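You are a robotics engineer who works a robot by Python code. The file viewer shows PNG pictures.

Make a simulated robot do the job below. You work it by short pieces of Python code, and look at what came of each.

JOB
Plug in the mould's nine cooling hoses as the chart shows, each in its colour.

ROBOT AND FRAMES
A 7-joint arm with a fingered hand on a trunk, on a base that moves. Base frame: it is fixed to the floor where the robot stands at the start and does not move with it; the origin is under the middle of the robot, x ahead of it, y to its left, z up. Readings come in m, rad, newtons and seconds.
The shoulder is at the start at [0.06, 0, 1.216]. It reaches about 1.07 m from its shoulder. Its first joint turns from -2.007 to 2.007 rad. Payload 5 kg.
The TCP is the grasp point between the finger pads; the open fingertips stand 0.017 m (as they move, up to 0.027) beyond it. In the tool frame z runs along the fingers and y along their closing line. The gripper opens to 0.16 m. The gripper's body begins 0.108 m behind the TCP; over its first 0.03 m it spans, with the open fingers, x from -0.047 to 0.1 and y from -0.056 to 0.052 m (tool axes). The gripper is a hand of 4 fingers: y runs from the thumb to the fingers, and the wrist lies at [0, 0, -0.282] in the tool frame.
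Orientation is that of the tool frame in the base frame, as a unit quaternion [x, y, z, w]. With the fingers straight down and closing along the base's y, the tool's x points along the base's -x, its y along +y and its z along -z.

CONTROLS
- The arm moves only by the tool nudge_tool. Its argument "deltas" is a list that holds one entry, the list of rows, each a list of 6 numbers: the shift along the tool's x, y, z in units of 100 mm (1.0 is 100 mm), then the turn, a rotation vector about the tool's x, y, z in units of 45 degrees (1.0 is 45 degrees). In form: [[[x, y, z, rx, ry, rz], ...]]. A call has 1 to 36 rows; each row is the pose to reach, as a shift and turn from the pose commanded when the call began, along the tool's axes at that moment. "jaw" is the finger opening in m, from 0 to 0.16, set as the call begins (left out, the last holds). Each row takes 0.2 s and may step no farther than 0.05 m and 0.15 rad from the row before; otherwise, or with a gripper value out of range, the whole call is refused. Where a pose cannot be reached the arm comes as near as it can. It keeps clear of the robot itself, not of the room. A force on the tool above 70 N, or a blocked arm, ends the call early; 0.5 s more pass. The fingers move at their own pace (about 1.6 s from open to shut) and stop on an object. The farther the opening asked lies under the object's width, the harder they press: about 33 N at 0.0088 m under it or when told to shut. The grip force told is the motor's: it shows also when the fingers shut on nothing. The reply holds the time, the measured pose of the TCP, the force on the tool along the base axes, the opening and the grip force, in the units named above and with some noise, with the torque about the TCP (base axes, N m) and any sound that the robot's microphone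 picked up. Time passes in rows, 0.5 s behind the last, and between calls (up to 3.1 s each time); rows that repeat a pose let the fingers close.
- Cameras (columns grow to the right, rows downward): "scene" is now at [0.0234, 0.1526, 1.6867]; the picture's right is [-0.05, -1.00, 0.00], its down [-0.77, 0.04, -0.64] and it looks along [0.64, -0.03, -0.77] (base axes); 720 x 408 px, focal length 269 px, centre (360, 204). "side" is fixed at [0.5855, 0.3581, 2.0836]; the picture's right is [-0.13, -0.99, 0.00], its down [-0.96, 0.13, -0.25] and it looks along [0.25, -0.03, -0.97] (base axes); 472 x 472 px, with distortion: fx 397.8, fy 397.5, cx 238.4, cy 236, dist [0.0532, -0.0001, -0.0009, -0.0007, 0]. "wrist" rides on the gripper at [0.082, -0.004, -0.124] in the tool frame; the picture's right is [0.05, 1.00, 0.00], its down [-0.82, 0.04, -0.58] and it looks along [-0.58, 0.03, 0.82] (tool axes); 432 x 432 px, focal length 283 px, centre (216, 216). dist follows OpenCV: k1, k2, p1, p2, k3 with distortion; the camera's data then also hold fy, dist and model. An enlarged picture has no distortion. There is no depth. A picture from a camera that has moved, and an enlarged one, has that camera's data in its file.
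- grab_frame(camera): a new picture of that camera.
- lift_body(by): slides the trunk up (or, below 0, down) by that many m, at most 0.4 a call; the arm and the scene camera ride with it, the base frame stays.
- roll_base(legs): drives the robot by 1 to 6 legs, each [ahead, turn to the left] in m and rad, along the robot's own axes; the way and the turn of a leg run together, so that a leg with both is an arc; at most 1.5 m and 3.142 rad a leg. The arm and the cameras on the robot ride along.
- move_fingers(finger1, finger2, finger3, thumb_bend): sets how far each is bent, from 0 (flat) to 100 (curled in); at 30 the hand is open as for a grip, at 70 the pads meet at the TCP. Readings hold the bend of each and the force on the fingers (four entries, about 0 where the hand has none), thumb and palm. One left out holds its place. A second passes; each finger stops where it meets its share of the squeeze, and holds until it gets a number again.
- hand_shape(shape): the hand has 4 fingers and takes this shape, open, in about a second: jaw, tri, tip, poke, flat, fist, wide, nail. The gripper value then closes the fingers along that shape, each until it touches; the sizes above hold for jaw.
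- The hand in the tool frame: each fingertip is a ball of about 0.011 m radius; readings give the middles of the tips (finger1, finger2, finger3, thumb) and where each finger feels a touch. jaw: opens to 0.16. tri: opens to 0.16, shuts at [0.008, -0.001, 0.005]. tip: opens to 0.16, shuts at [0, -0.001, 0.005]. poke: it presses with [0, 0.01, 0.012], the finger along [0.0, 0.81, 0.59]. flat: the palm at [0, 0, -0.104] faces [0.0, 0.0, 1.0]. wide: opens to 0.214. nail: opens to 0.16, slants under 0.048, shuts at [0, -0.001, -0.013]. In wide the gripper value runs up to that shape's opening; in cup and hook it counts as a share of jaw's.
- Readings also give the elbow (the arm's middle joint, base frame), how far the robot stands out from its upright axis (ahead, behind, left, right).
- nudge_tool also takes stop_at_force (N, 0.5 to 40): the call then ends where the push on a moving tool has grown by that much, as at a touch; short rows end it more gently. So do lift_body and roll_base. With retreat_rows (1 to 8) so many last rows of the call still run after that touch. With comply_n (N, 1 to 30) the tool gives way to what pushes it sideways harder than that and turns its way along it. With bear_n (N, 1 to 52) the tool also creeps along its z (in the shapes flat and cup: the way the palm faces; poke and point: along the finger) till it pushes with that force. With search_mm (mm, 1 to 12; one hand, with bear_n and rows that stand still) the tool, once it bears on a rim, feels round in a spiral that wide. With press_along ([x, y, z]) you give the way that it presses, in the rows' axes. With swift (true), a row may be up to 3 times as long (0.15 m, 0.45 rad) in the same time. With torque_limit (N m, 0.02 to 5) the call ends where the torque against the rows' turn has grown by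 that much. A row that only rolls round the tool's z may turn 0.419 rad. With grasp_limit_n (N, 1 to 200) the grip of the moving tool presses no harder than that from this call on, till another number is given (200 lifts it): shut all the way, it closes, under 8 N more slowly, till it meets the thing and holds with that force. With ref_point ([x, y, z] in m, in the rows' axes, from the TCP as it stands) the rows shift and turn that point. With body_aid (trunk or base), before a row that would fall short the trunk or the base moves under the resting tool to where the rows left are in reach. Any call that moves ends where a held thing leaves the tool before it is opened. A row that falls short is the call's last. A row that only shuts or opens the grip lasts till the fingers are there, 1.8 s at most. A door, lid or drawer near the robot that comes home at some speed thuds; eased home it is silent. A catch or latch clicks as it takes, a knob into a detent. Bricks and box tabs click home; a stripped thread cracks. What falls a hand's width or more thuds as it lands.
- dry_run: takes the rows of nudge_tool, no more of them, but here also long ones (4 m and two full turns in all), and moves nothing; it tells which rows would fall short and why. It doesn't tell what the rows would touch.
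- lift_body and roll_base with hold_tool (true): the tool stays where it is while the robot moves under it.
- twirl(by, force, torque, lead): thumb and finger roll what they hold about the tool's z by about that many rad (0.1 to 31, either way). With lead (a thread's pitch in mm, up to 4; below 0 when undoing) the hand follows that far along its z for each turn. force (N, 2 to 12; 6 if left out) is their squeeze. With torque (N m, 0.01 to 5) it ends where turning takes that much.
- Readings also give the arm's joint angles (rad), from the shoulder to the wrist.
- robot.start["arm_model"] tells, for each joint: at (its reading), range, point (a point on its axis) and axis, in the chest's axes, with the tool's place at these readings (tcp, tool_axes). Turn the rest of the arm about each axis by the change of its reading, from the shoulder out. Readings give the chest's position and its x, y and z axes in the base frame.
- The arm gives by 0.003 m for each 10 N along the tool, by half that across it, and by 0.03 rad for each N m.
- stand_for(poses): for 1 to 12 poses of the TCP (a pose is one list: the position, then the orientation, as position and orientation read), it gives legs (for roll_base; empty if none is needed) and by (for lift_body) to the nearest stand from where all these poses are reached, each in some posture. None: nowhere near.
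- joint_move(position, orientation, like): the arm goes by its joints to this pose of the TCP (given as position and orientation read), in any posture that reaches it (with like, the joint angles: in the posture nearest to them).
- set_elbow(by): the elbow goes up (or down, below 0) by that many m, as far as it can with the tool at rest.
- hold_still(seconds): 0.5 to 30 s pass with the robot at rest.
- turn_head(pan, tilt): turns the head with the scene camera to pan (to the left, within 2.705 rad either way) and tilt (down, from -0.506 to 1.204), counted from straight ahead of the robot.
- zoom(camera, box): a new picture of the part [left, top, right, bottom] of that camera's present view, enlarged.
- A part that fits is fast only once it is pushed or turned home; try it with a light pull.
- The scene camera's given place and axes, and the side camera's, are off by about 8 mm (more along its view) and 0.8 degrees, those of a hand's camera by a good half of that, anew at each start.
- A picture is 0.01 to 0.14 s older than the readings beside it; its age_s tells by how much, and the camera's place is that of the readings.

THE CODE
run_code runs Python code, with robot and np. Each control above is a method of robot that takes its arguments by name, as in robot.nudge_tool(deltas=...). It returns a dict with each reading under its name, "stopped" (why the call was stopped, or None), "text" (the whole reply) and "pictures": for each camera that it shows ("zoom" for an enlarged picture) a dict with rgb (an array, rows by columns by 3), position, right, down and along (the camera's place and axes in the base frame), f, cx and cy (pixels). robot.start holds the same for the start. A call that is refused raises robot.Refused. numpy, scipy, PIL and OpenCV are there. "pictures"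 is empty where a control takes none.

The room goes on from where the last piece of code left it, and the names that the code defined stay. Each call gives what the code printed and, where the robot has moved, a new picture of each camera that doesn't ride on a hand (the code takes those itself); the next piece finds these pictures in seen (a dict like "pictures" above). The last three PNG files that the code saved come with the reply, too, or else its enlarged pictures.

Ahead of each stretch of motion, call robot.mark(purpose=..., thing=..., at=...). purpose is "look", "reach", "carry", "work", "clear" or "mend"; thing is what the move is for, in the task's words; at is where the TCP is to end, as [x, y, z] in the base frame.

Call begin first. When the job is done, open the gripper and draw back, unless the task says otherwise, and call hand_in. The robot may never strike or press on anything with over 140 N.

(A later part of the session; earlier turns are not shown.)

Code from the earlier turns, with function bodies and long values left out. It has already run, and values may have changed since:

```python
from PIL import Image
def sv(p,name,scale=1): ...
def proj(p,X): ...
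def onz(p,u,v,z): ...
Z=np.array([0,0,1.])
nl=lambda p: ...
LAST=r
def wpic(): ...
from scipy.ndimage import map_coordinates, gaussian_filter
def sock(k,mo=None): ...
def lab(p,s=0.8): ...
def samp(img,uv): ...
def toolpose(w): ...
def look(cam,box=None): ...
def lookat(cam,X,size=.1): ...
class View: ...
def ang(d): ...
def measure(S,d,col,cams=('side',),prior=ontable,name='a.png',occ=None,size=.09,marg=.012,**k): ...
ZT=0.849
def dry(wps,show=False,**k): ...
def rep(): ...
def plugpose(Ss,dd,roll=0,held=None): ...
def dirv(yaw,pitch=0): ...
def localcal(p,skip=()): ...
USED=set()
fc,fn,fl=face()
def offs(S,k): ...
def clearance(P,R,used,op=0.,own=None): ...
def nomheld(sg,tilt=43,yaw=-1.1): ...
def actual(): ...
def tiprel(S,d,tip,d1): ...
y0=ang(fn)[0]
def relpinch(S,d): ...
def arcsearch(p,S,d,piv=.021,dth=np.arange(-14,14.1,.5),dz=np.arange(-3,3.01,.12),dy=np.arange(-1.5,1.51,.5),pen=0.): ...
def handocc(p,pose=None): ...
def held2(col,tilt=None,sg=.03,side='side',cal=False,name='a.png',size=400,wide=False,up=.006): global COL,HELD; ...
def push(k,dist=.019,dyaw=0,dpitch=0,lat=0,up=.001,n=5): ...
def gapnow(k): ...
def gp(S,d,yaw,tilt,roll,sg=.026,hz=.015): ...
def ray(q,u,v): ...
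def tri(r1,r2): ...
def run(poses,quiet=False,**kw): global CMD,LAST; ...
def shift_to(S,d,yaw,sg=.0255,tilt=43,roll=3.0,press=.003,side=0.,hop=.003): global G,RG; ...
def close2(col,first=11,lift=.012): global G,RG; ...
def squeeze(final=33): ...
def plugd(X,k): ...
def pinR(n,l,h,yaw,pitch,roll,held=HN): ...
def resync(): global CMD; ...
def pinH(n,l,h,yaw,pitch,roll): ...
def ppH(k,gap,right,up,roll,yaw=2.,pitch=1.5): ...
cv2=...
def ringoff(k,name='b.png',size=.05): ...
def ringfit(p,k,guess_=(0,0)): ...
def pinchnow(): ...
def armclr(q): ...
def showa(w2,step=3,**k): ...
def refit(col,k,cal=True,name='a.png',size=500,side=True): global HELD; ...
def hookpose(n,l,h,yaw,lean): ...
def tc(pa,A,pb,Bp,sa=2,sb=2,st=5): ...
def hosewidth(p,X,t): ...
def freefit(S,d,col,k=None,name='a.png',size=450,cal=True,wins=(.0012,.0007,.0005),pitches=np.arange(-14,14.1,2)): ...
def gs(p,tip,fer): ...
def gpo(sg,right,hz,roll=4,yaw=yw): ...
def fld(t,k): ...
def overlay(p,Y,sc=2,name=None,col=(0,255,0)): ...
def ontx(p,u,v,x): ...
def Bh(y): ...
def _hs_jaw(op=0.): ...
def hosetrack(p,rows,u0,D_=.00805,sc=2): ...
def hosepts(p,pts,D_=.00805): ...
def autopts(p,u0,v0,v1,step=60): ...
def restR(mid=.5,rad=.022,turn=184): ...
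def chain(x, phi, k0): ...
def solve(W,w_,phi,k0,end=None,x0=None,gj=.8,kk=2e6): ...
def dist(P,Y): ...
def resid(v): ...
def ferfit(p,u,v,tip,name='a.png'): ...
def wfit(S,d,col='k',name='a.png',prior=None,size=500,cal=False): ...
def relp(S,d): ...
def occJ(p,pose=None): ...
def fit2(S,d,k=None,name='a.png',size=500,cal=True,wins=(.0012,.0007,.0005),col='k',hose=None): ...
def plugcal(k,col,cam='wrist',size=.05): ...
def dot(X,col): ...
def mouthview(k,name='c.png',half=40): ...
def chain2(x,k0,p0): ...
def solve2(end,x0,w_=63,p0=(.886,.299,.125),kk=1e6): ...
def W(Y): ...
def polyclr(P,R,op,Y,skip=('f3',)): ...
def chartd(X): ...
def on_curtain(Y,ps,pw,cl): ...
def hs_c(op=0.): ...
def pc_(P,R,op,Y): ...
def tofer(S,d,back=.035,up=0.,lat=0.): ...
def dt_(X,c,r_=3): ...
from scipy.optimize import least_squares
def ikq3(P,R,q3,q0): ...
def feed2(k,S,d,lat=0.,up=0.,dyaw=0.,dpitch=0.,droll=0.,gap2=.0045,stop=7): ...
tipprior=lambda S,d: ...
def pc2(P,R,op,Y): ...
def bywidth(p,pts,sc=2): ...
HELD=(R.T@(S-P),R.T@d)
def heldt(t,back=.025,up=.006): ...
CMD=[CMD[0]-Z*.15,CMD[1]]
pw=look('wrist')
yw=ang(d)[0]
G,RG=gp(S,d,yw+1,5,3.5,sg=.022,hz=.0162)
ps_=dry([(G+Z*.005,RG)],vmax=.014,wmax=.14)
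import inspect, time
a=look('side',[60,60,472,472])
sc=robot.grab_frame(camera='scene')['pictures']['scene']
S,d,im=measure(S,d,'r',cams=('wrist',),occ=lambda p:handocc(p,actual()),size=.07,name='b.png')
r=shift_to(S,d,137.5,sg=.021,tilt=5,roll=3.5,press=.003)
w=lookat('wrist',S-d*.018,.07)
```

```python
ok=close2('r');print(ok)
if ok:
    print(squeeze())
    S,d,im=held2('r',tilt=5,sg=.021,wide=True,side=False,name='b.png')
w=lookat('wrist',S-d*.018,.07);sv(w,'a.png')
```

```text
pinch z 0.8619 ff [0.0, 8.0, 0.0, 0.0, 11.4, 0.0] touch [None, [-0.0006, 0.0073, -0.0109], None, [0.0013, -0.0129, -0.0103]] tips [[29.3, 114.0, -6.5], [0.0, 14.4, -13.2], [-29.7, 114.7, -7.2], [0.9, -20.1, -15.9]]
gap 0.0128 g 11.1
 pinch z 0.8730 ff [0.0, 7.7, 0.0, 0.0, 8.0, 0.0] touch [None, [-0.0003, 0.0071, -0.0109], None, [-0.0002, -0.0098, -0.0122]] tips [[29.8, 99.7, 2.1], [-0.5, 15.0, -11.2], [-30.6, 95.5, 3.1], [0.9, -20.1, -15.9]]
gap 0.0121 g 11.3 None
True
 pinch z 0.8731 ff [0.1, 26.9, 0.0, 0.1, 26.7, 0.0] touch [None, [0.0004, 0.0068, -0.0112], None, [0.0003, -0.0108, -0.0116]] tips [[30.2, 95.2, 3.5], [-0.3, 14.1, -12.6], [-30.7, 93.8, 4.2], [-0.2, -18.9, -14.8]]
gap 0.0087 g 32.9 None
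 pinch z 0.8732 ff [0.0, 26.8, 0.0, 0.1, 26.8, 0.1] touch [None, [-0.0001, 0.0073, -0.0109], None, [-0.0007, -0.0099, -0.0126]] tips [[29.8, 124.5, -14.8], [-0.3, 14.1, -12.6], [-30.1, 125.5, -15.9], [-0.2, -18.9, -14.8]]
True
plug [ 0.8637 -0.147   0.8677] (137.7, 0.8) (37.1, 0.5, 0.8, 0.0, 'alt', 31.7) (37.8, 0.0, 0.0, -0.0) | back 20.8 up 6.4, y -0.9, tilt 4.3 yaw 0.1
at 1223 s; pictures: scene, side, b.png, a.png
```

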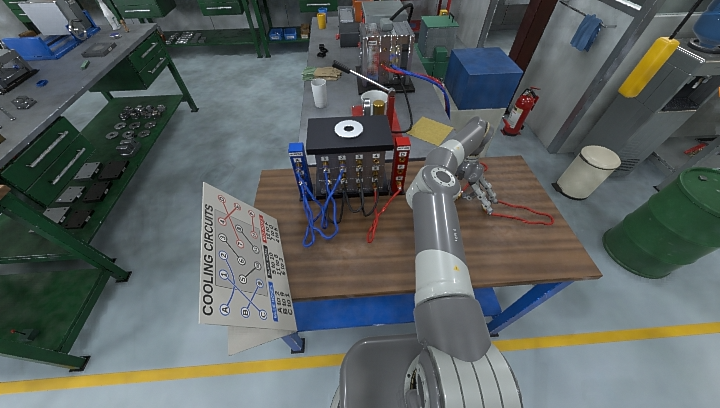

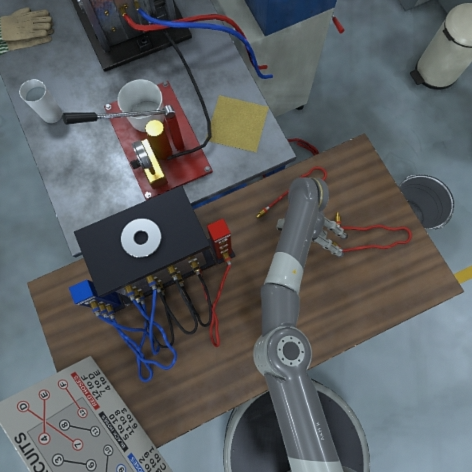

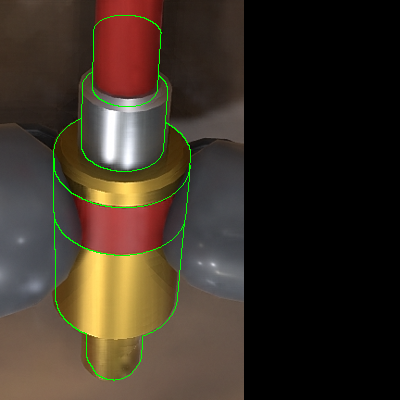

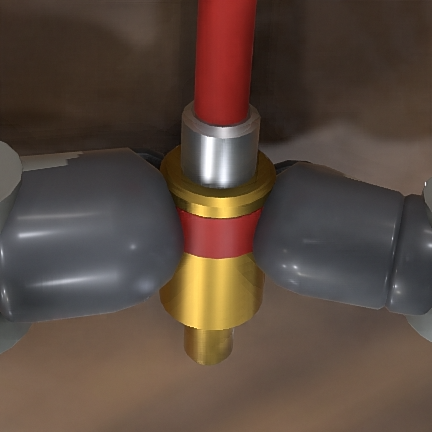

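```python
resync()
for roll in (40,50,60,70,80,90):
  for yaw in (0,2):
    P,R=ppH('D',0,0,0,roll,yaw,1.0);c=clearance(P,R,USED)
    P2,R2=ppH('D',0.006,0,0,roll,yaw,1.0);c2=clearance(P2,R2,USED)
    print(roll,yaw,[(round(a*1e3,1),b) for a,b in c[:3]],[(round(a*1e3,1),b) for a,b in c2[:1]],(nl(P-R[:,2]*.282)-[0,0,ZT]).round(3))
wps=[pinH(.865,-.15,.06,136,0,3),pinH(.77,-.08,.21,112,0,8),pinH(.63,-.01,.27,60,0,25),pinH(.60,.03,.27,12,0,55),ppH('D',.10,0,0.01,70),ppH('D',.03,0,0,70)]
showa(wps)
```

```text
resync [ 0.3  0.8 -1. ] [-0.13  0.2  -0.11]
40 0 [(np.float64(2.0), 'f3-top'), (np.float64(8.3), 'th-mfR'), (np.float64(27.0), 'f3-face')] [(np.float64(2.0), 'f3-top')] [ 0.877 -0.091  0.395]
40 2 [(np.float64(2.0), 'f3-top'), (np.float64(7.5), 'th-mfR'), (np.float64(27.0), 'f3-face')] [(np.float64(2.0), 'f3-top')] [ 0.883 -0.093  0.395]
50 0 [(np.float64(8.2), 'th-mfR'), (np.float64(13.9), 'f3-top'), (np.float64(39.1), 'f2-face')] [(np.float64(13.9), 'f3-top')] [ 0.877 -0.125  0.361]
50 2 [(np.float64(7.3), 'th-mfR'), (np.float64(13.9), 'f3-top'), (np.float64(40.0), 'f2-face')] [(np.float64(13.3), 'th-mfR')] [ 0.885 -0.126  0.361]
60 0 [(np.float64(8.0), 'th-mfR'), (np.float64(23.9), 'f3-top'), (np.float64(45.3), 'f2-face')] [(np.float64(14.0), 'th-mfR')] [ 0.878 -0.152  0.322]
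60 2 [(np.float64(7.1), 'th-mfR'), (np.float64(23.8), 'f3-top'), (np.float64(46.2), 'f2-face')] [(np.float64(13.1), 'th-mfR')] [ 0.886 -0.154  0.322]
70 0 [(np.float64(7.7), 'th-mfR'), (np.float64(32.8), 'f2-top'), (np.float64(52.0), 'f2-face')] [(np.float64(13.7), 'th-mfR')] [ 0.879 -0.173  0.279]
70 2 [(np.float64(6.8), 'th-mfR'), (np.float64(33.6), 'f2-top'), (np.float64(52.7), 'f2-face')] [(np.float64(12.8), 'th-mfR')] [ 0.888 -0.174  0.279]
80 0 [(np.float64(7.5), 'th-mfR'), (np.float64(39.7), 'f2-top'), (np.float64(56.6), 'f2-face')] [(np.float64(13.5), 'th-mfR')] [ 0.879 -0.185  0.233]
80 2 [(np.float64(6.6), 'th-mfR'), (np.float64(40.4), 'f2-top'), (np.float64(57.3), 'f2-face')] [(np.float64(12.6), 'th-mfR')] [ 0.889 -0.187  0.233]
90 0 [(np.float64(7.4), 'th-mfR'), (np.float64(46.7), 'f2-top'), (np.float64(49.5), 'th-F')] [(np.float64(13.4), 'th-mfR')] [ 0.88  -0.19   0.185]
90 2 [(np.float64(6.5), 'th-mfR'), (np.float64(47.3), 'f2-top'), (np.float64(49.9), 'th-F')] [(np.float64(12.5), 'th-mfR')] [ 0.89  -0.191  0.185]
[ 0.875 -0.157  0.036] [-0.01  1.55 -1.28  0.83 -1.36 -1.75 -1.07  0.  ] (0.4, array([0.61, 0.1 , 1.22])) (663, 'th')
[ 0.826 -0.121  0.122] [-0.22  1.37 -1.32  1.23 -1.38 -1.8  -1.03  0.  ] (0.388, array([0.61, 0.18, 1.29])) (643, 'th')
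[ 0.765 -0.079  0.206] [-0.39  1.21 -1.4   1.46 -1.47 -1.9  -0.76  0.  ] (0.38, array([0.58, 0.23, 1.35])) (619, 'f3')
[ 0.709 -0.049  0.237] [-0.45  1.12 -1.41  1.58 -1.53 -2.02 -0.37  0.  ] (0.381, array([0.56, 0.25, 1.38])) (562, 'f3')
[ 0.652 -0.021  0.261] [-0.49  1.02 -1.41  1.71 -1.57 -2.13  0.01  0.  ] (0.386, array([0.54, 0.26, 1.42])) (518, 'f3')
[ 0.624 -0.001  0.27 ] [-0.4   0.92 -1.3   1.75 -1.52 -2.27  0.39  0.  ] (0.406, array([0.53, 0.22, 1.45])) (500, 'f3')
[0.612 0.015 0.27 ] [-0.23  0.83 -1.12  1.79 -1.4  -2.38  0.75  0.  ] (0.424, array([0.52, 0.17, 1.47])) (504, 'f3')
[0.619 0.033 0.264] [-0.07  0.78 -0.94  1.85 -1.27 -2.42  1.01  0.  ] (0.438, array([0.52, 0.12, 1.48])) (508, 'f1')
[0.72  0.059 0.226] [ 0.09  0.91 -0.66  1.64 -1.07 -2.39  1.23  0.  ] (0.444, array([0.55, 0.08, 1.43])) (500, 'f2')
[0.833 0.078 0.191] [ 0.2   1.12 -0.45  1.27 -0.94 -2.32  1.44  0.  ] (0.444, array([0.58, 0.04, 1.36])) (494, 'f2')
[0.872 0.078 0.186] [ 0.24  1.2  -0.4   1.08 -0.93 -2.31  1.53  0.  ] (0.444, array([0.58, 0.03, 1.33])) (501, 'f2')
30 every row is in reach
at 1223 s; pictures: scene, side
```

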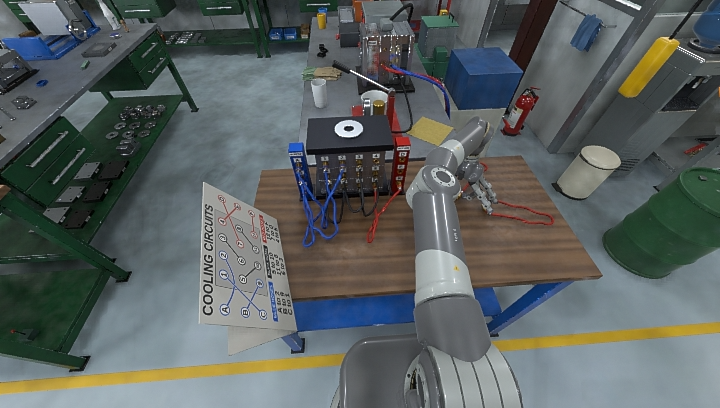

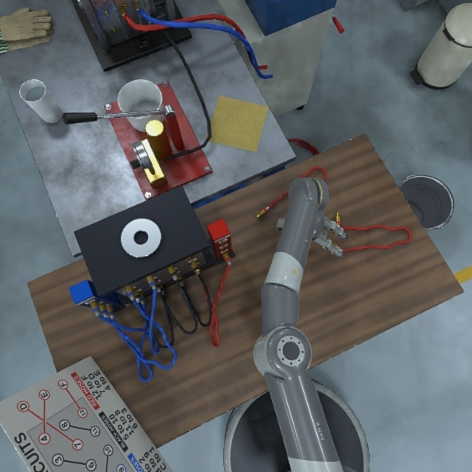

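```python
robot.mark(purpose='carry',thing='second red hose, first plug to D',at=ppH('D',0,0,0,55)[0].tolist())
wps=[pinH(.865,-.15,.06,136,0,3),pinH(.77,-.08,.21,112,0,8),pinH(.65,-.01,.27,65,0,20)]
r=run(dry(wps));print(r['finger forces'])
a=look('side',[150,100,450,400]);sv(a,'a.png',1.5);w=wpic();sv(w,'b.png')
```

```text
t 1226.1 nl [ 0.6436 -0.0072  1.1075] err [-1.3785 -0.6515  0.1014] F [ 0.1 -0.6 -0.5] T [ 0.08 -0.05 -0.05] gap 0.133 grip 26.6 q [-0.55  1.   -1.47  1.76 -1.57 -2.1   0.04]  
[0.0, 26.5, 0.1, 0.0, 26.5, 0.0]
at 1227 s; pictures: scene, side, a.png, b.png
```

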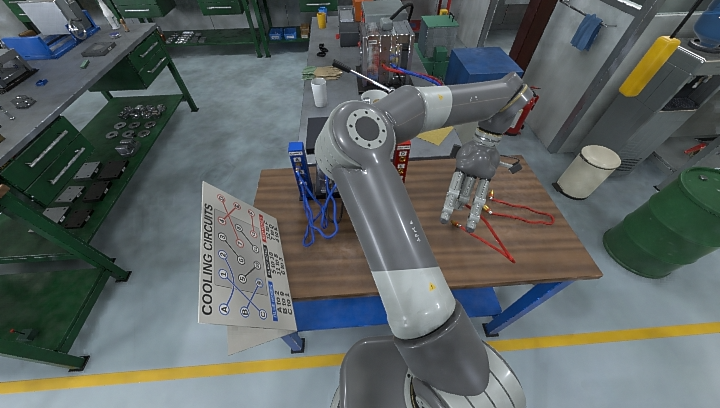

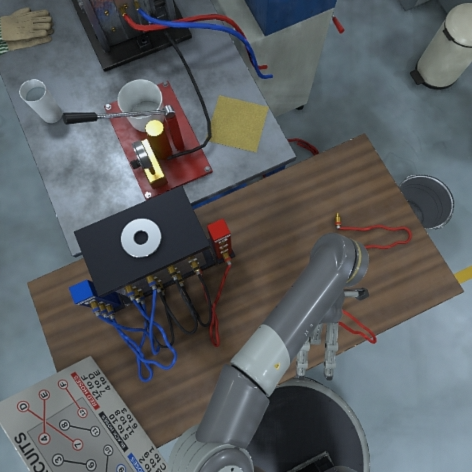

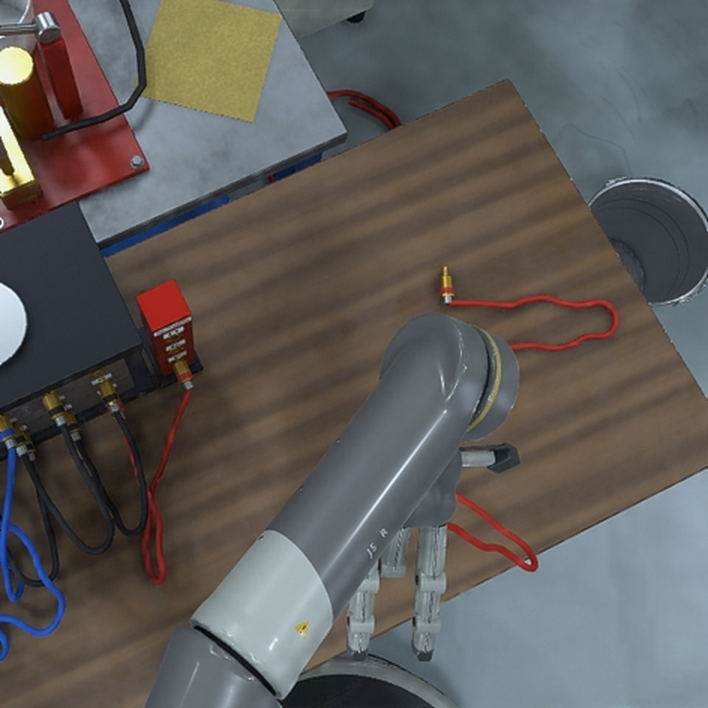

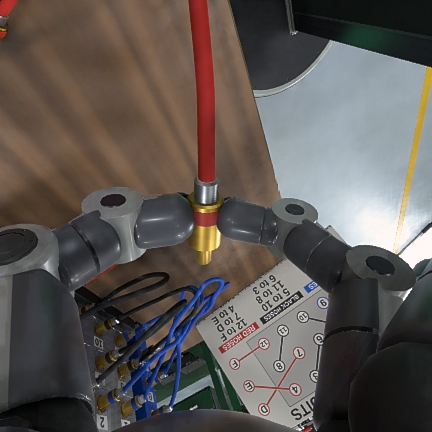

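```python
a=look('scene',[420,150,560,290]);sv(a,'a.png',1.3);w=look('wrist',[0,0,140,140]);sv(w,'b.png')
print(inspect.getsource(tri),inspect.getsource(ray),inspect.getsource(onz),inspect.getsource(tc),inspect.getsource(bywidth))
```

```text
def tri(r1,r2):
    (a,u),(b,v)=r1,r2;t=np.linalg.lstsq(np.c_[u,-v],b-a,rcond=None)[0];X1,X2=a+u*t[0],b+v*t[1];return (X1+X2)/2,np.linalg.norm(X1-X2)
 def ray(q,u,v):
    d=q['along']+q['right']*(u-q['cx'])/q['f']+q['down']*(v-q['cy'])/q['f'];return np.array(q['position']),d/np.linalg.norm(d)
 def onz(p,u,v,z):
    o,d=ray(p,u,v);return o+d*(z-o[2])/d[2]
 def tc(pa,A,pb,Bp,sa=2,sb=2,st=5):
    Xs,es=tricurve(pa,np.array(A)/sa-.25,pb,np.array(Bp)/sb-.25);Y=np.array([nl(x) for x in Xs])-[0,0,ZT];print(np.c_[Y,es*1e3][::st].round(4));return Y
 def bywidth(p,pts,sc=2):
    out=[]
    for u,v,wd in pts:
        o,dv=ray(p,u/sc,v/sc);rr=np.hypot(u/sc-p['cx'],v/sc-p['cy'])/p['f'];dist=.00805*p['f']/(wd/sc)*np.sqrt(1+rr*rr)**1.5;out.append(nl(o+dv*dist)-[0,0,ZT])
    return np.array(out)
at 1227 s; pictures: a.png, b.png
```

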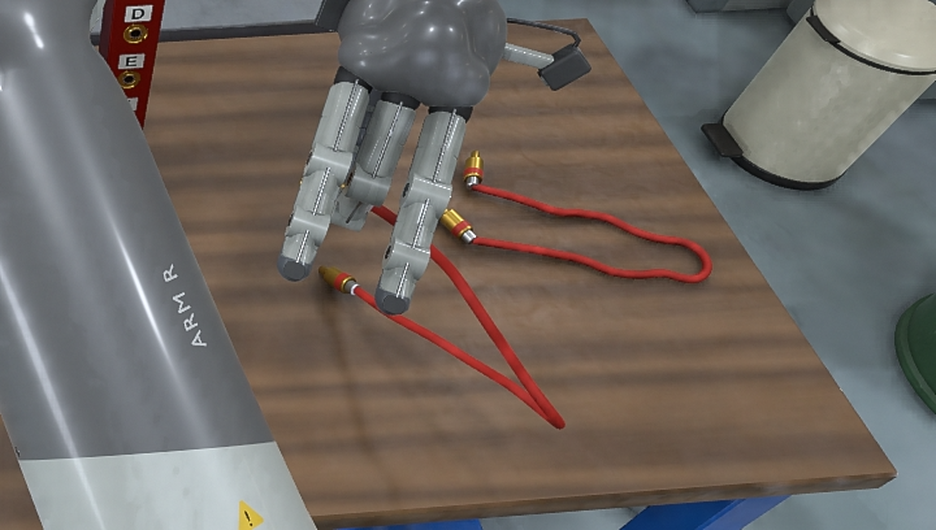

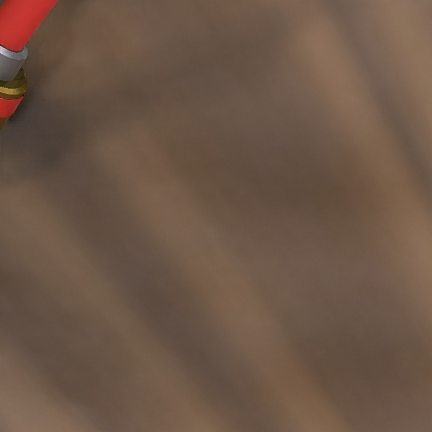

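```python
X,e=tri(ray(a,352/1.3,288/1.3),ray(w,8,60));print(nl(X)-[0,0,ZT],e)
S2,d2=gs(a,(320/1.3,270/1.3),(355/1.3,289/1.3));print(nl(S2),ang(d2))
sd=look('side',[150,100,450,400])
X,e=tri(ray(a,561/1.3,426/1.3),ray(sd,535/1.5,567/1.5));print(nl(X)-[0,0,ZT],e)
```

```text
[ 0.7212 -0.1037  0.031 ] 0.0023006825266914427
[ 0.7487 -0.1007  0.8579] (47.4, 0.0)
[ 0.5191 -0.1728  0.132 ] 0.001497010736592042
at 1227 s; pictures: 5139_zoom.png
```

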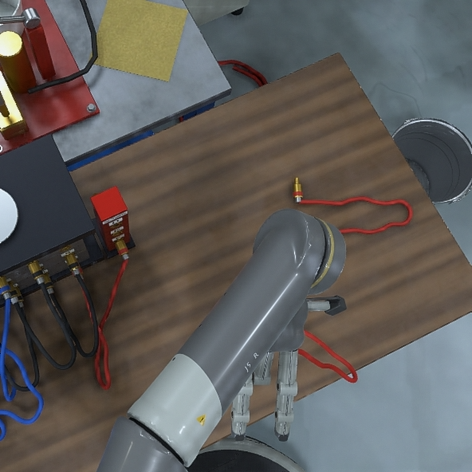

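```python
wps=[pinH(.715,.025,.225,32,0,38),pinH(.79,.068,.195,6,1,54),ppH('D',.035,0,0,55,2,1.)]
r=run(dry(wps));print(r['finger forces'])
S,d,im=held2('r',cal=False,side=False,name='b.png')
pw=lookat('wrist',sock('D'),.05);sv(pw,'c.png')
a=look('scene',[340,120,520,290]);sv(a,'a.png',1.3)
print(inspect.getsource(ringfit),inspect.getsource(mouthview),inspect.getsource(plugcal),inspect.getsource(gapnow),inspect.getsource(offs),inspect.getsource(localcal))
```

```text
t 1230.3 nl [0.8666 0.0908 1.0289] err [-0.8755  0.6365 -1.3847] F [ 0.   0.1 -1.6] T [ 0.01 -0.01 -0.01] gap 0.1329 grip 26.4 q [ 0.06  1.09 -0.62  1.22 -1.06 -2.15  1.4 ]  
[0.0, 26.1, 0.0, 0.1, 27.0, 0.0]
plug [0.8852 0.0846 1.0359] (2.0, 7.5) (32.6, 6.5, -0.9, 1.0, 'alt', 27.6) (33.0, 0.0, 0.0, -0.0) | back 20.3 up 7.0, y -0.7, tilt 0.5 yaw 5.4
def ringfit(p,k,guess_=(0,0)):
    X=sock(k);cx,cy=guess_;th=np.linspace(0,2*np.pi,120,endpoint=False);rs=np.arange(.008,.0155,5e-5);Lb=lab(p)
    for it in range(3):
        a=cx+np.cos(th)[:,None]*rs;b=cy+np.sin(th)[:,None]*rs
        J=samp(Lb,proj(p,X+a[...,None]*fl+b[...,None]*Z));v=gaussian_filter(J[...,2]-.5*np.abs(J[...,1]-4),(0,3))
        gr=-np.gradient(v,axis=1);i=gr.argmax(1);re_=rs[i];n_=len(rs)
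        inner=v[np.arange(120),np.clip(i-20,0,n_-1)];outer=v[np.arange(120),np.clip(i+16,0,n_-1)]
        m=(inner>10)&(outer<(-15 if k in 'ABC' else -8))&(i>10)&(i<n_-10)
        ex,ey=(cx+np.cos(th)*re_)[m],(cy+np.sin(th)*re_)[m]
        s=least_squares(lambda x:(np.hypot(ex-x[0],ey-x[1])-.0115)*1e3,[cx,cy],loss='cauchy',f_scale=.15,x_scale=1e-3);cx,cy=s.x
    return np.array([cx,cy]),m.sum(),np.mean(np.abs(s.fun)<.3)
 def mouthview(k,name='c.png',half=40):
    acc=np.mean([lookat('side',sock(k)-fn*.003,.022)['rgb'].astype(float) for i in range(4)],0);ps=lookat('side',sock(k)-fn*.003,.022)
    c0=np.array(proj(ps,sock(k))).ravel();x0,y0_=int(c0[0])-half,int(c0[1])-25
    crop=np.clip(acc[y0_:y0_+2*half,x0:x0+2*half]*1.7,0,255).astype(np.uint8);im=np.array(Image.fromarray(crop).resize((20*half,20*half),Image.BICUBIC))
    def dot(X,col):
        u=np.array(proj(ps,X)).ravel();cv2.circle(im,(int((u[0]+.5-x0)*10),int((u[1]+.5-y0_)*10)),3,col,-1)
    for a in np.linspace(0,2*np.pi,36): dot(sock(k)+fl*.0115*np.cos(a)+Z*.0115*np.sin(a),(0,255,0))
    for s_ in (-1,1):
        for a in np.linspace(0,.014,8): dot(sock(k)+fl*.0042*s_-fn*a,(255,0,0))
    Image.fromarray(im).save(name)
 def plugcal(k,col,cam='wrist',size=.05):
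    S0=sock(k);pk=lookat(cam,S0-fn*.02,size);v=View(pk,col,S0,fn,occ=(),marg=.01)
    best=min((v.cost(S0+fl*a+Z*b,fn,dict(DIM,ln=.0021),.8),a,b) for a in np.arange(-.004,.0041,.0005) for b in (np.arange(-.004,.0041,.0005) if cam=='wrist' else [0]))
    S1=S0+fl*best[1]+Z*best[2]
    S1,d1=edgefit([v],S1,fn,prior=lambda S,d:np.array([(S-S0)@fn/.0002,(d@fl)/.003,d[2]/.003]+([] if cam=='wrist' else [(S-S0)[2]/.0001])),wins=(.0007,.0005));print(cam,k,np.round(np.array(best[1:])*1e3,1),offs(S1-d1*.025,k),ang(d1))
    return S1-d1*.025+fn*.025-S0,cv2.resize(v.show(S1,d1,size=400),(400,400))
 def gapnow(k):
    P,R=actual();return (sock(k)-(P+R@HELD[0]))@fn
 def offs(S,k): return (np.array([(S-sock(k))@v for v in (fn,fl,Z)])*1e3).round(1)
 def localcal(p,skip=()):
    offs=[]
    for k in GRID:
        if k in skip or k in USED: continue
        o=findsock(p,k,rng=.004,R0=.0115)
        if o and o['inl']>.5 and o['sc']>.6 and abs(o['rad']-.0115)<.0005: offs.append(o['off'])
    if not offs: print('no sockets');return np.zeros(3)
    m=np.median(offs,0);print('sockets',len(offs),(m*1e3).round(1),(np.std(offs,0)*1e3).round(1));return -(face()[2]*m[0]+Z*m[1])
at 1233 s; pictures: scene, side, b.png, c.png, a.png
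```

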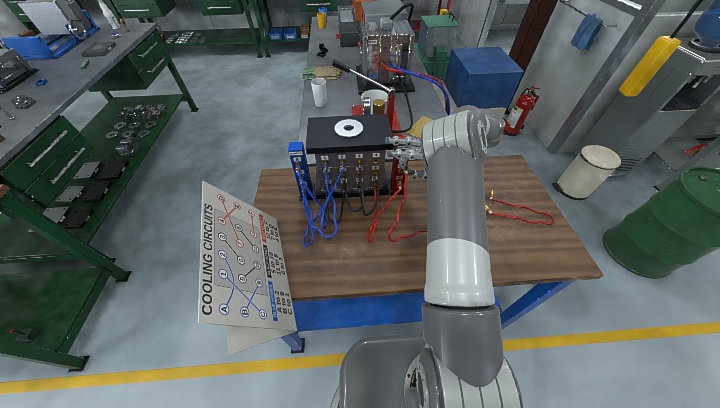

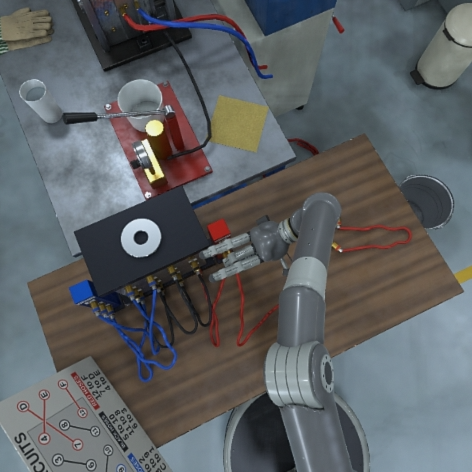

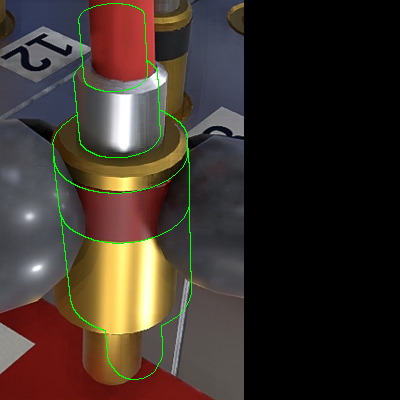

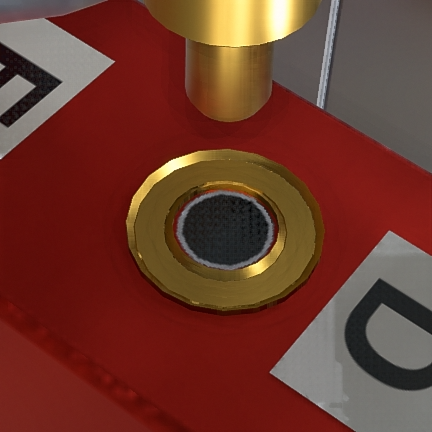

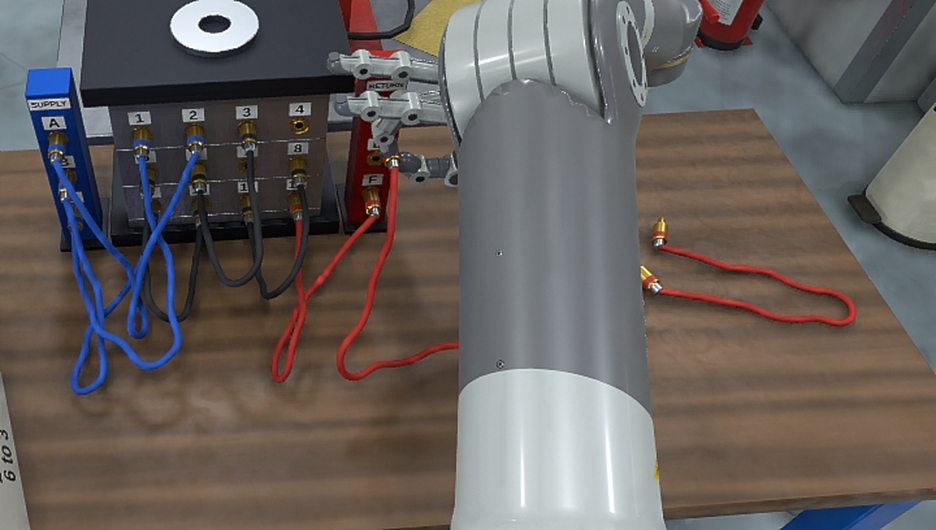

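```python
def unroll(p,Q,O):
    q=dict(p)
    q['position']=O+Q@(np.array(p['position'])-O)
    for k_ in ('right','down','along'): q[k_]=Q@np.array(p[k_])
    return q
def held3(col,name='b.png',size=400,dth=np.arange(-8,8.1,.5)):
    global HELD
    w=wpic();P,R=toolpose(w);T=np.array(LAST['fingertips']);m=P+R@(T[1]*.56+T[3]*.44)
    S,d=P+R@HELD[0],R@HELD[1];pw=lookat('wrist',S-d*.018,.055)
    R0=plugpose(S,dirv(0,0),0)[1];Q=R0@R.T;pu=unroll(pw,Q,S);O=S.copy();du=Q@d
    v=View(pu,col,O,du,occ=handocc(pu,(O+Q@(P-O),R0)),marg=.008)
    S1,d1,info=arcsearch(pu,O,du,piv=.024,dth=dth,dz=np.arange(-3,3.01,.12),dy=np.arange(-2,2.01,.5),pen=.05)
    S1,d1,info2=arcsearch(pu,S1,d1,piv=.024,dth=np.arange(-3,3.1,.25),dz=np.arange(-1.2,1.21,.06),dy=np.arange(-1,1.01,.2))
    im=v.show(S1,d1,size=size);Image.fromarray(im).save(name)
    S,d=O+Q.T@(S1-O),Q.T@d1;HELD=(R.T@(S-P),R.T@d);v=m-S;n_=np.cross(d,R[:,1])
    print('plug',nl(S),ang(d),info,info2[:4],'| back %.1f up %.1f, y %.1f, tilt %.1f yaw %.1f'%(-v@d*1e3,v@n_*1e3,(R.T@(S-P-d*.02))[1]*1e3,np.degrees(np.arcsin(d@R[:,2])),np.degrees(np.arcsin(d@R[:,1]))))
    return S,d,im
s_,d_=nomheld(.0208,4.3,0.1);HELD=(s_+np.array([0,0,.0008]),d_)
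S,d,im=held3('r')
print(ringfit(lookat('wrist',sock('D'),.05),'D'), offs(S+d*.014,'D'))
```

```text
plug [0.8851 0.0826 1.0342] (-1.9, 3.8) (34.5, 5.0, 0.2, -0.5, 'alt', 23.9) (35.2, -0.2, -0.1, -0.0) | back 20.0 up 6.7, y -1.3, tilt -0.5 yaw 0.1
numpy/_core/fromnumeric.py:3860: RuntimeWarning: Mean of empty slice.
  return _methods._mean(a, axis=axis, dtype=dtype,
numpy/_core/_methods.py:144: RuntimeWarning: invalid value encountered in scalar divide
  ret = ret.dtype.type(ret / rcount)
(array([0., 0.]), np.int64(0), np.float64(nan)) [-23.5  -2.2   1.2]
at 1233 s; pictures: b.png
```

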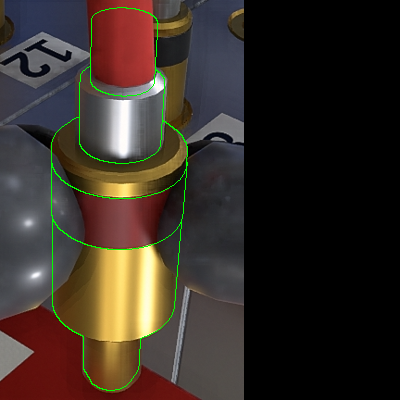

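```python
def ringred(p,k,guess_=(0,0),name='c.png'):
    X=sock(k);cx,cy=guess_;th=np.linspace(0,2*np.pi,120,endpoint=False);rs=np.arange(.008,.0155,5e-5);Lb=lab(p)
    for it in range(3):
        a=cx+np.cos(th)[:,None]*rs;b=cy+np.sin(th)[:,None]*rs
        J=samp(Lb,proj(p,X+a[...,None]*fl+b[...,None]*Z));v=gaussian_filter(-J[...,1],(0,3))
        gr=-np.gradient(v,axis=1);i=gr.argmax(1);re_=rs[i];n_=len(rs)
        inner=v[np.arange(120),np.clip(i-20,0,n_-1)];outer=v[np.arange(120),np.clip(i+16,0,n_-1)]
        m=(inner-outer>12)&(i>10)&(i<n_-10)
        ex,ey=(cx+np.cos(th)*re_)[m],(cy+np.sin(th)*re_)[m]
        s=least_squares(lambda x:(np.hypot(ex-x[0],ey-x[1])-x[2])*1e3,[cx,cy,.0115],loss='cauchy',f_scale=.15,x_scale=1e-3);cx,cy,rad=s.x
    im=np.array(Image.fromarray(p['rgb']).resize((864,864),Image.LANCZOS))
    for t in th[::2]:
        for rr in (rad,.005):
            u=np.array(proj(p,X+(cx+rr*np.cos(t))*fl+(cy+rr*np.sin(t))*Z)).ravel();cv2.circle(im,(int(u[0]*2+1),int(u[1]*2+1)),1,(0,255,0),-1)
    if name: Image.fromarray(im).save(name)
    return np.array([cx,cy,rad])*1e3,m.sum(),np.mean(np.abs(s.fun)<.3)
print(ringred(lookat('wrist',sock('D'),.05),'D'))
print(y0)
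```

```text
(array([-0.3952,  1.6362, 11.4107]), np.int64(120), np.float64(0.9833333333333333))
-0.3
at 1233 s; pictures: c.png
```

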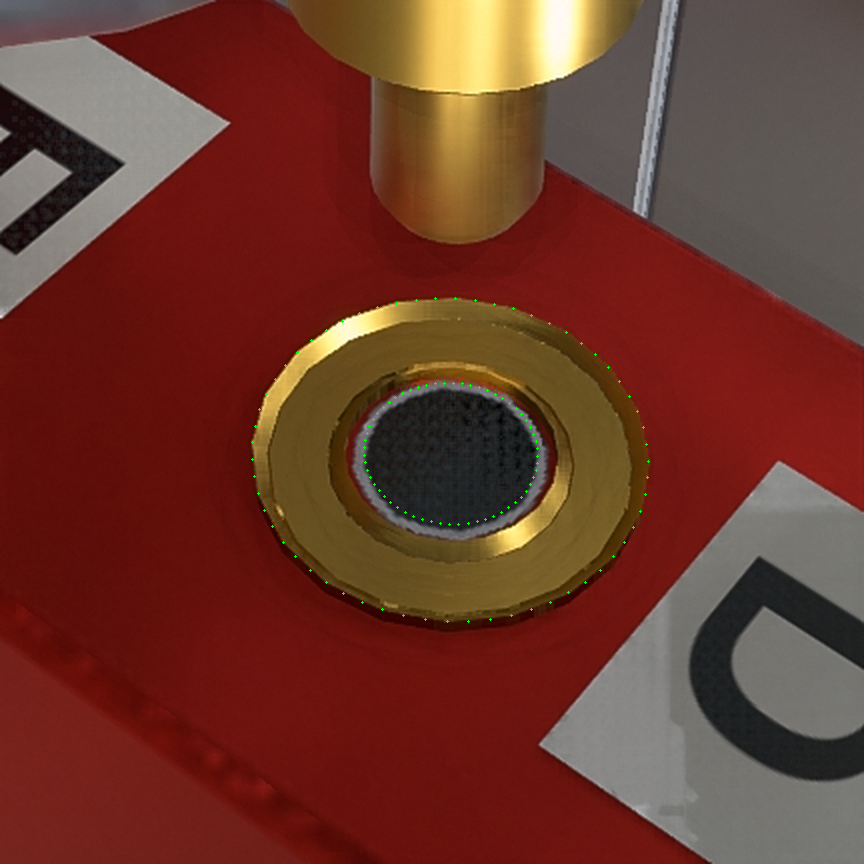

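```python
P1,R1=tiprel(S,d,sock('D')-fn*.003+Z*.0013,dirv(y0+.5,.8))
r=run(dry([(P1,R1)],vmax=.008))
S,d,im=held3('r');print(offs(S+d*.014,'D'))
try: print(ringred(lookat('wrist',sock('D'),.05),'D'))
except Exception as e: print(e)
sv(lookat('side',sock('D')-fn*.01,.08),'a.png')
```

```text
t 1233.8 nl [0.8845 0.0913 1.0326] err [-2.9518  0.2638  0.5686] F [ 0.3  0.  -0.4] T [ 0.01 -0.03 -0.06] gap 0.1329 grip 26.8 q [ 0.12  1.15 -0.56  1.04 -1.08 -2.2   1.55]  
plug [0.9053 0.085  1.0355] (-0.6, 1.2) (33.9, 0.5, 0.0, 0.0, 'alt', 27.1) (34.0, 0.0, 0.0, -0.0) | back 20.0 up 6.7, y -1.3, tilt -1.0 yaw 0.1
[-3.3  0.6  1.8]
(array([ 0.8679,  1.1558, 11.4668]), np.int64(103), np.float64(0.941747572815534))
at 1234 s; pictures: scene, side, b.png, c.png, a.png
```

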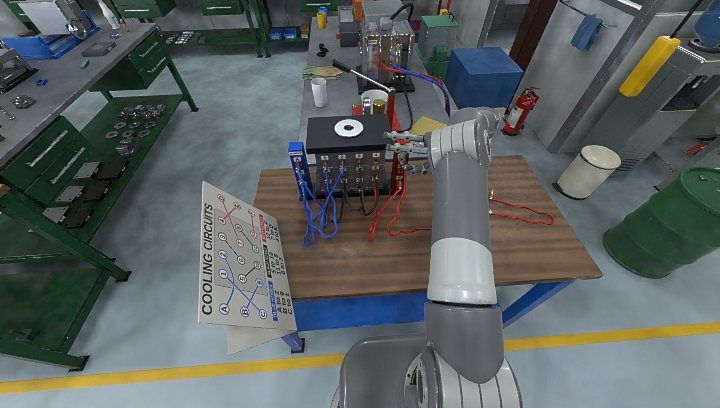

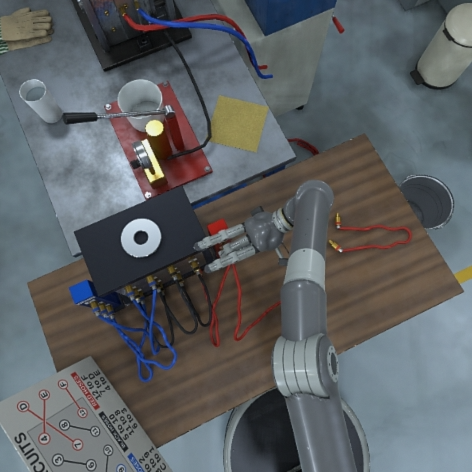

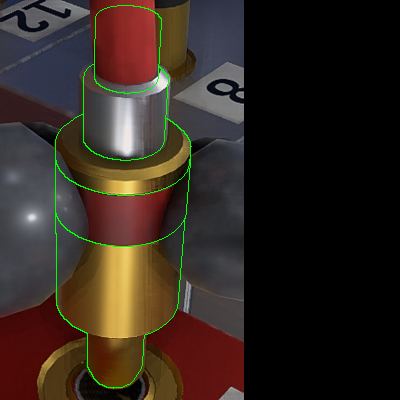

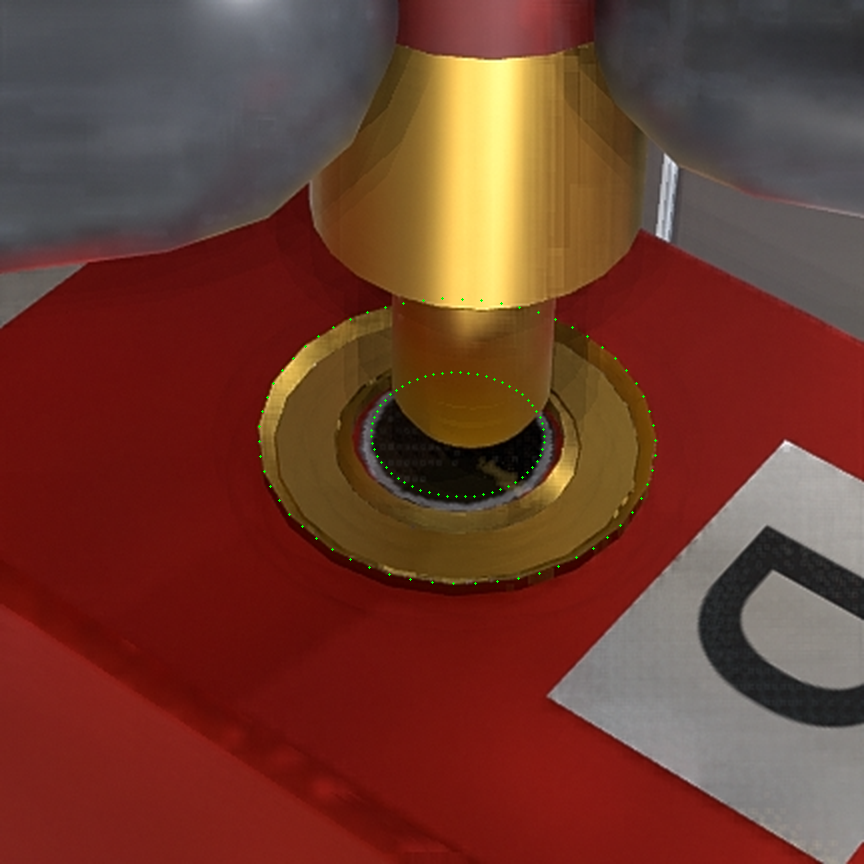

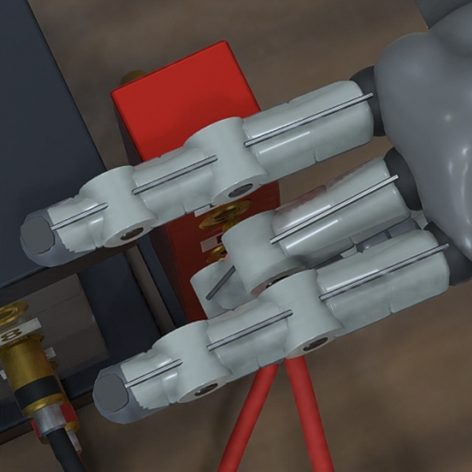

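```python
robot.mark(purpose='work',thing='red plug into socket D',at=(CMD[0]+fn*.018).tolist())
g0=(sock('D')-S)@fn-gapnow('D')
r=feed2('D',S,d,lat=.0008,up=.0012)
print('gap',(gapnow('D')+g0)*1e3,r['finger forces'])
S,d,im=held3('r');print(offs(S,'D'))
```

```text
t 1235.4 nl [0.8967 0.0913 1.0314] err [-3.5767  0.0978 -0.0373] F [-3.5  0.7  0. ] T [ 0.   -0.03  0.03] gap 0.1328 grip 26.4 q [ 0.14  1.18 -0.53  0.97 -1.08 -2.2   1.59]  
gap 5.005164788513686 [0.0, 26.7, 0.0, 0.0, 26.5, 0.1]
plug [0.9176 0.0853 1.0332] (0.8, 0.3) (32.2, -1.5, -0.2, 0.0, 'alt', 30.0) (32.3, 0.0, 0.0, -0.2) | back 20.2 up 7.0, y -1.5, tilt 0.5 yaw 0.1
[-4.9  1.1 -0.8]
at 1236 s; pictures: scene, side, b.png
```

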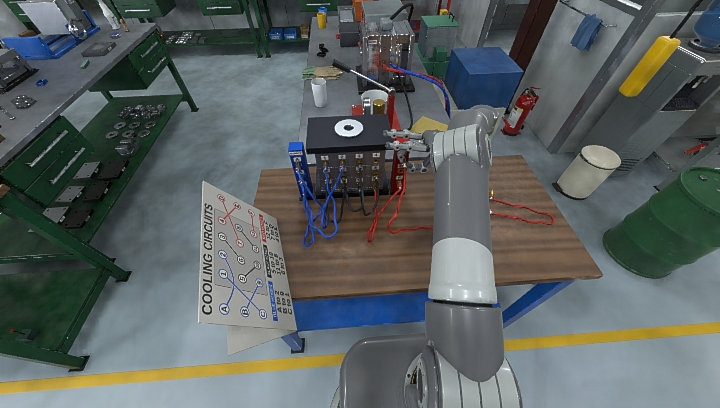

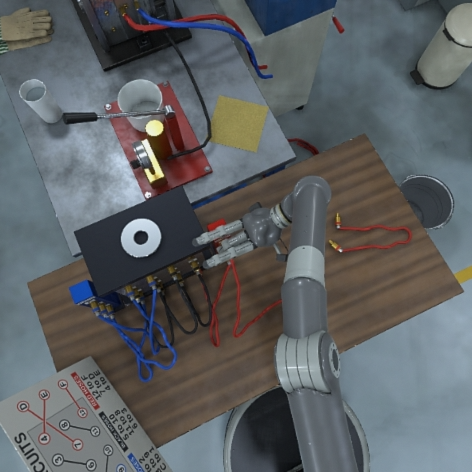

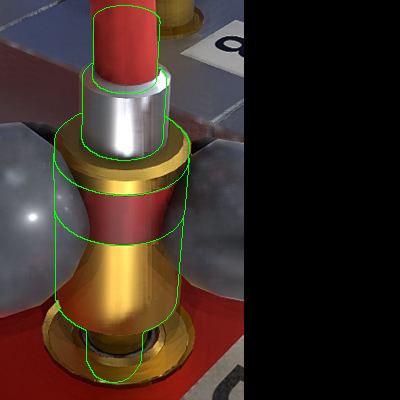

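```python
r=push('D',dist=.017,up=0)
S,d,im=held3('r');print(offs(S,'D'))
sv(lookat('wrist',sock('D')-fn*.015,.06),'a.png')
```

```text
t 1237.2 nl [0.9063 0.0902 1.0314] err [-10.9234  -0.8538  -0.0373] F [-21.3   2.9   1.4] T [ 0.   -0.09 -0.23] gap 0.1328 grip 29.1 q [ 0.16  1.21 -0.51  0.88 -1.08 -2.2   1.65]  {'heard': 'snap'}
  ff [0.0, 29.2, 0.0, 0.1, 29.4, 0.1] f3 gap -24.2 heard snap
plug [0.9271 0.085  1.0339] (-6.7, 5.4) (19.0, 8.0, -3.0, 1.5, 'alt', 11.2) (30.1, 1.2, -0.5, -1.0) | back 18.7 up 10.0, y -1.0, tilt -8.7 yaw 0.1
[ 4.5  0.8 -0.1]
at 1238 s; pictures: scene, side, b.png, a.png
```

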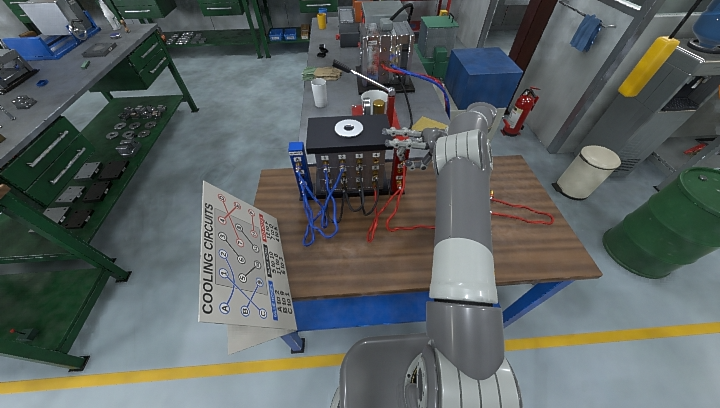

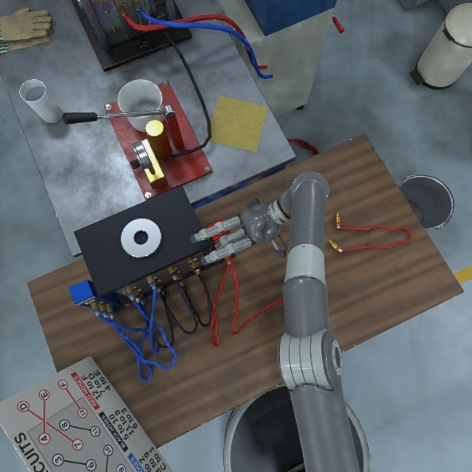

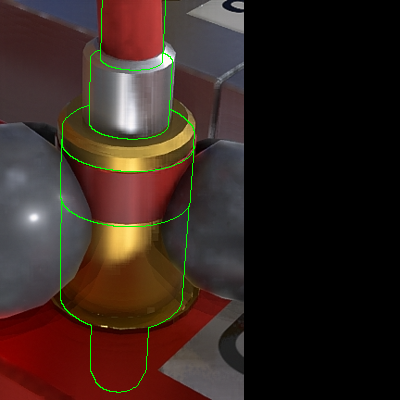

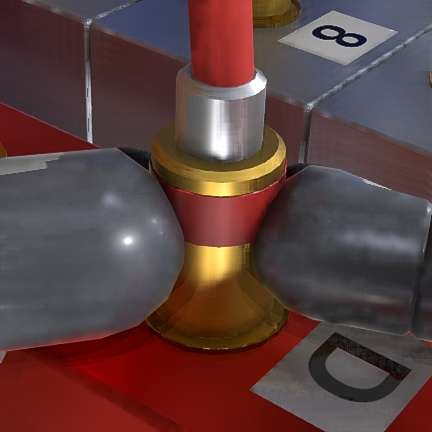

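```python
sd=look('side',[200,230,340,370]);sv(sd,'a.png',2);sc=look('scene',[370,170,470,270]);sv(sc,'b.png',2)
print(sd['rgb'].shape,sc['rgb'].shape)
```

```text
(472, 472, 3) (408, 720, 3)
at 1238 s; pictures: a.png, b.png
```

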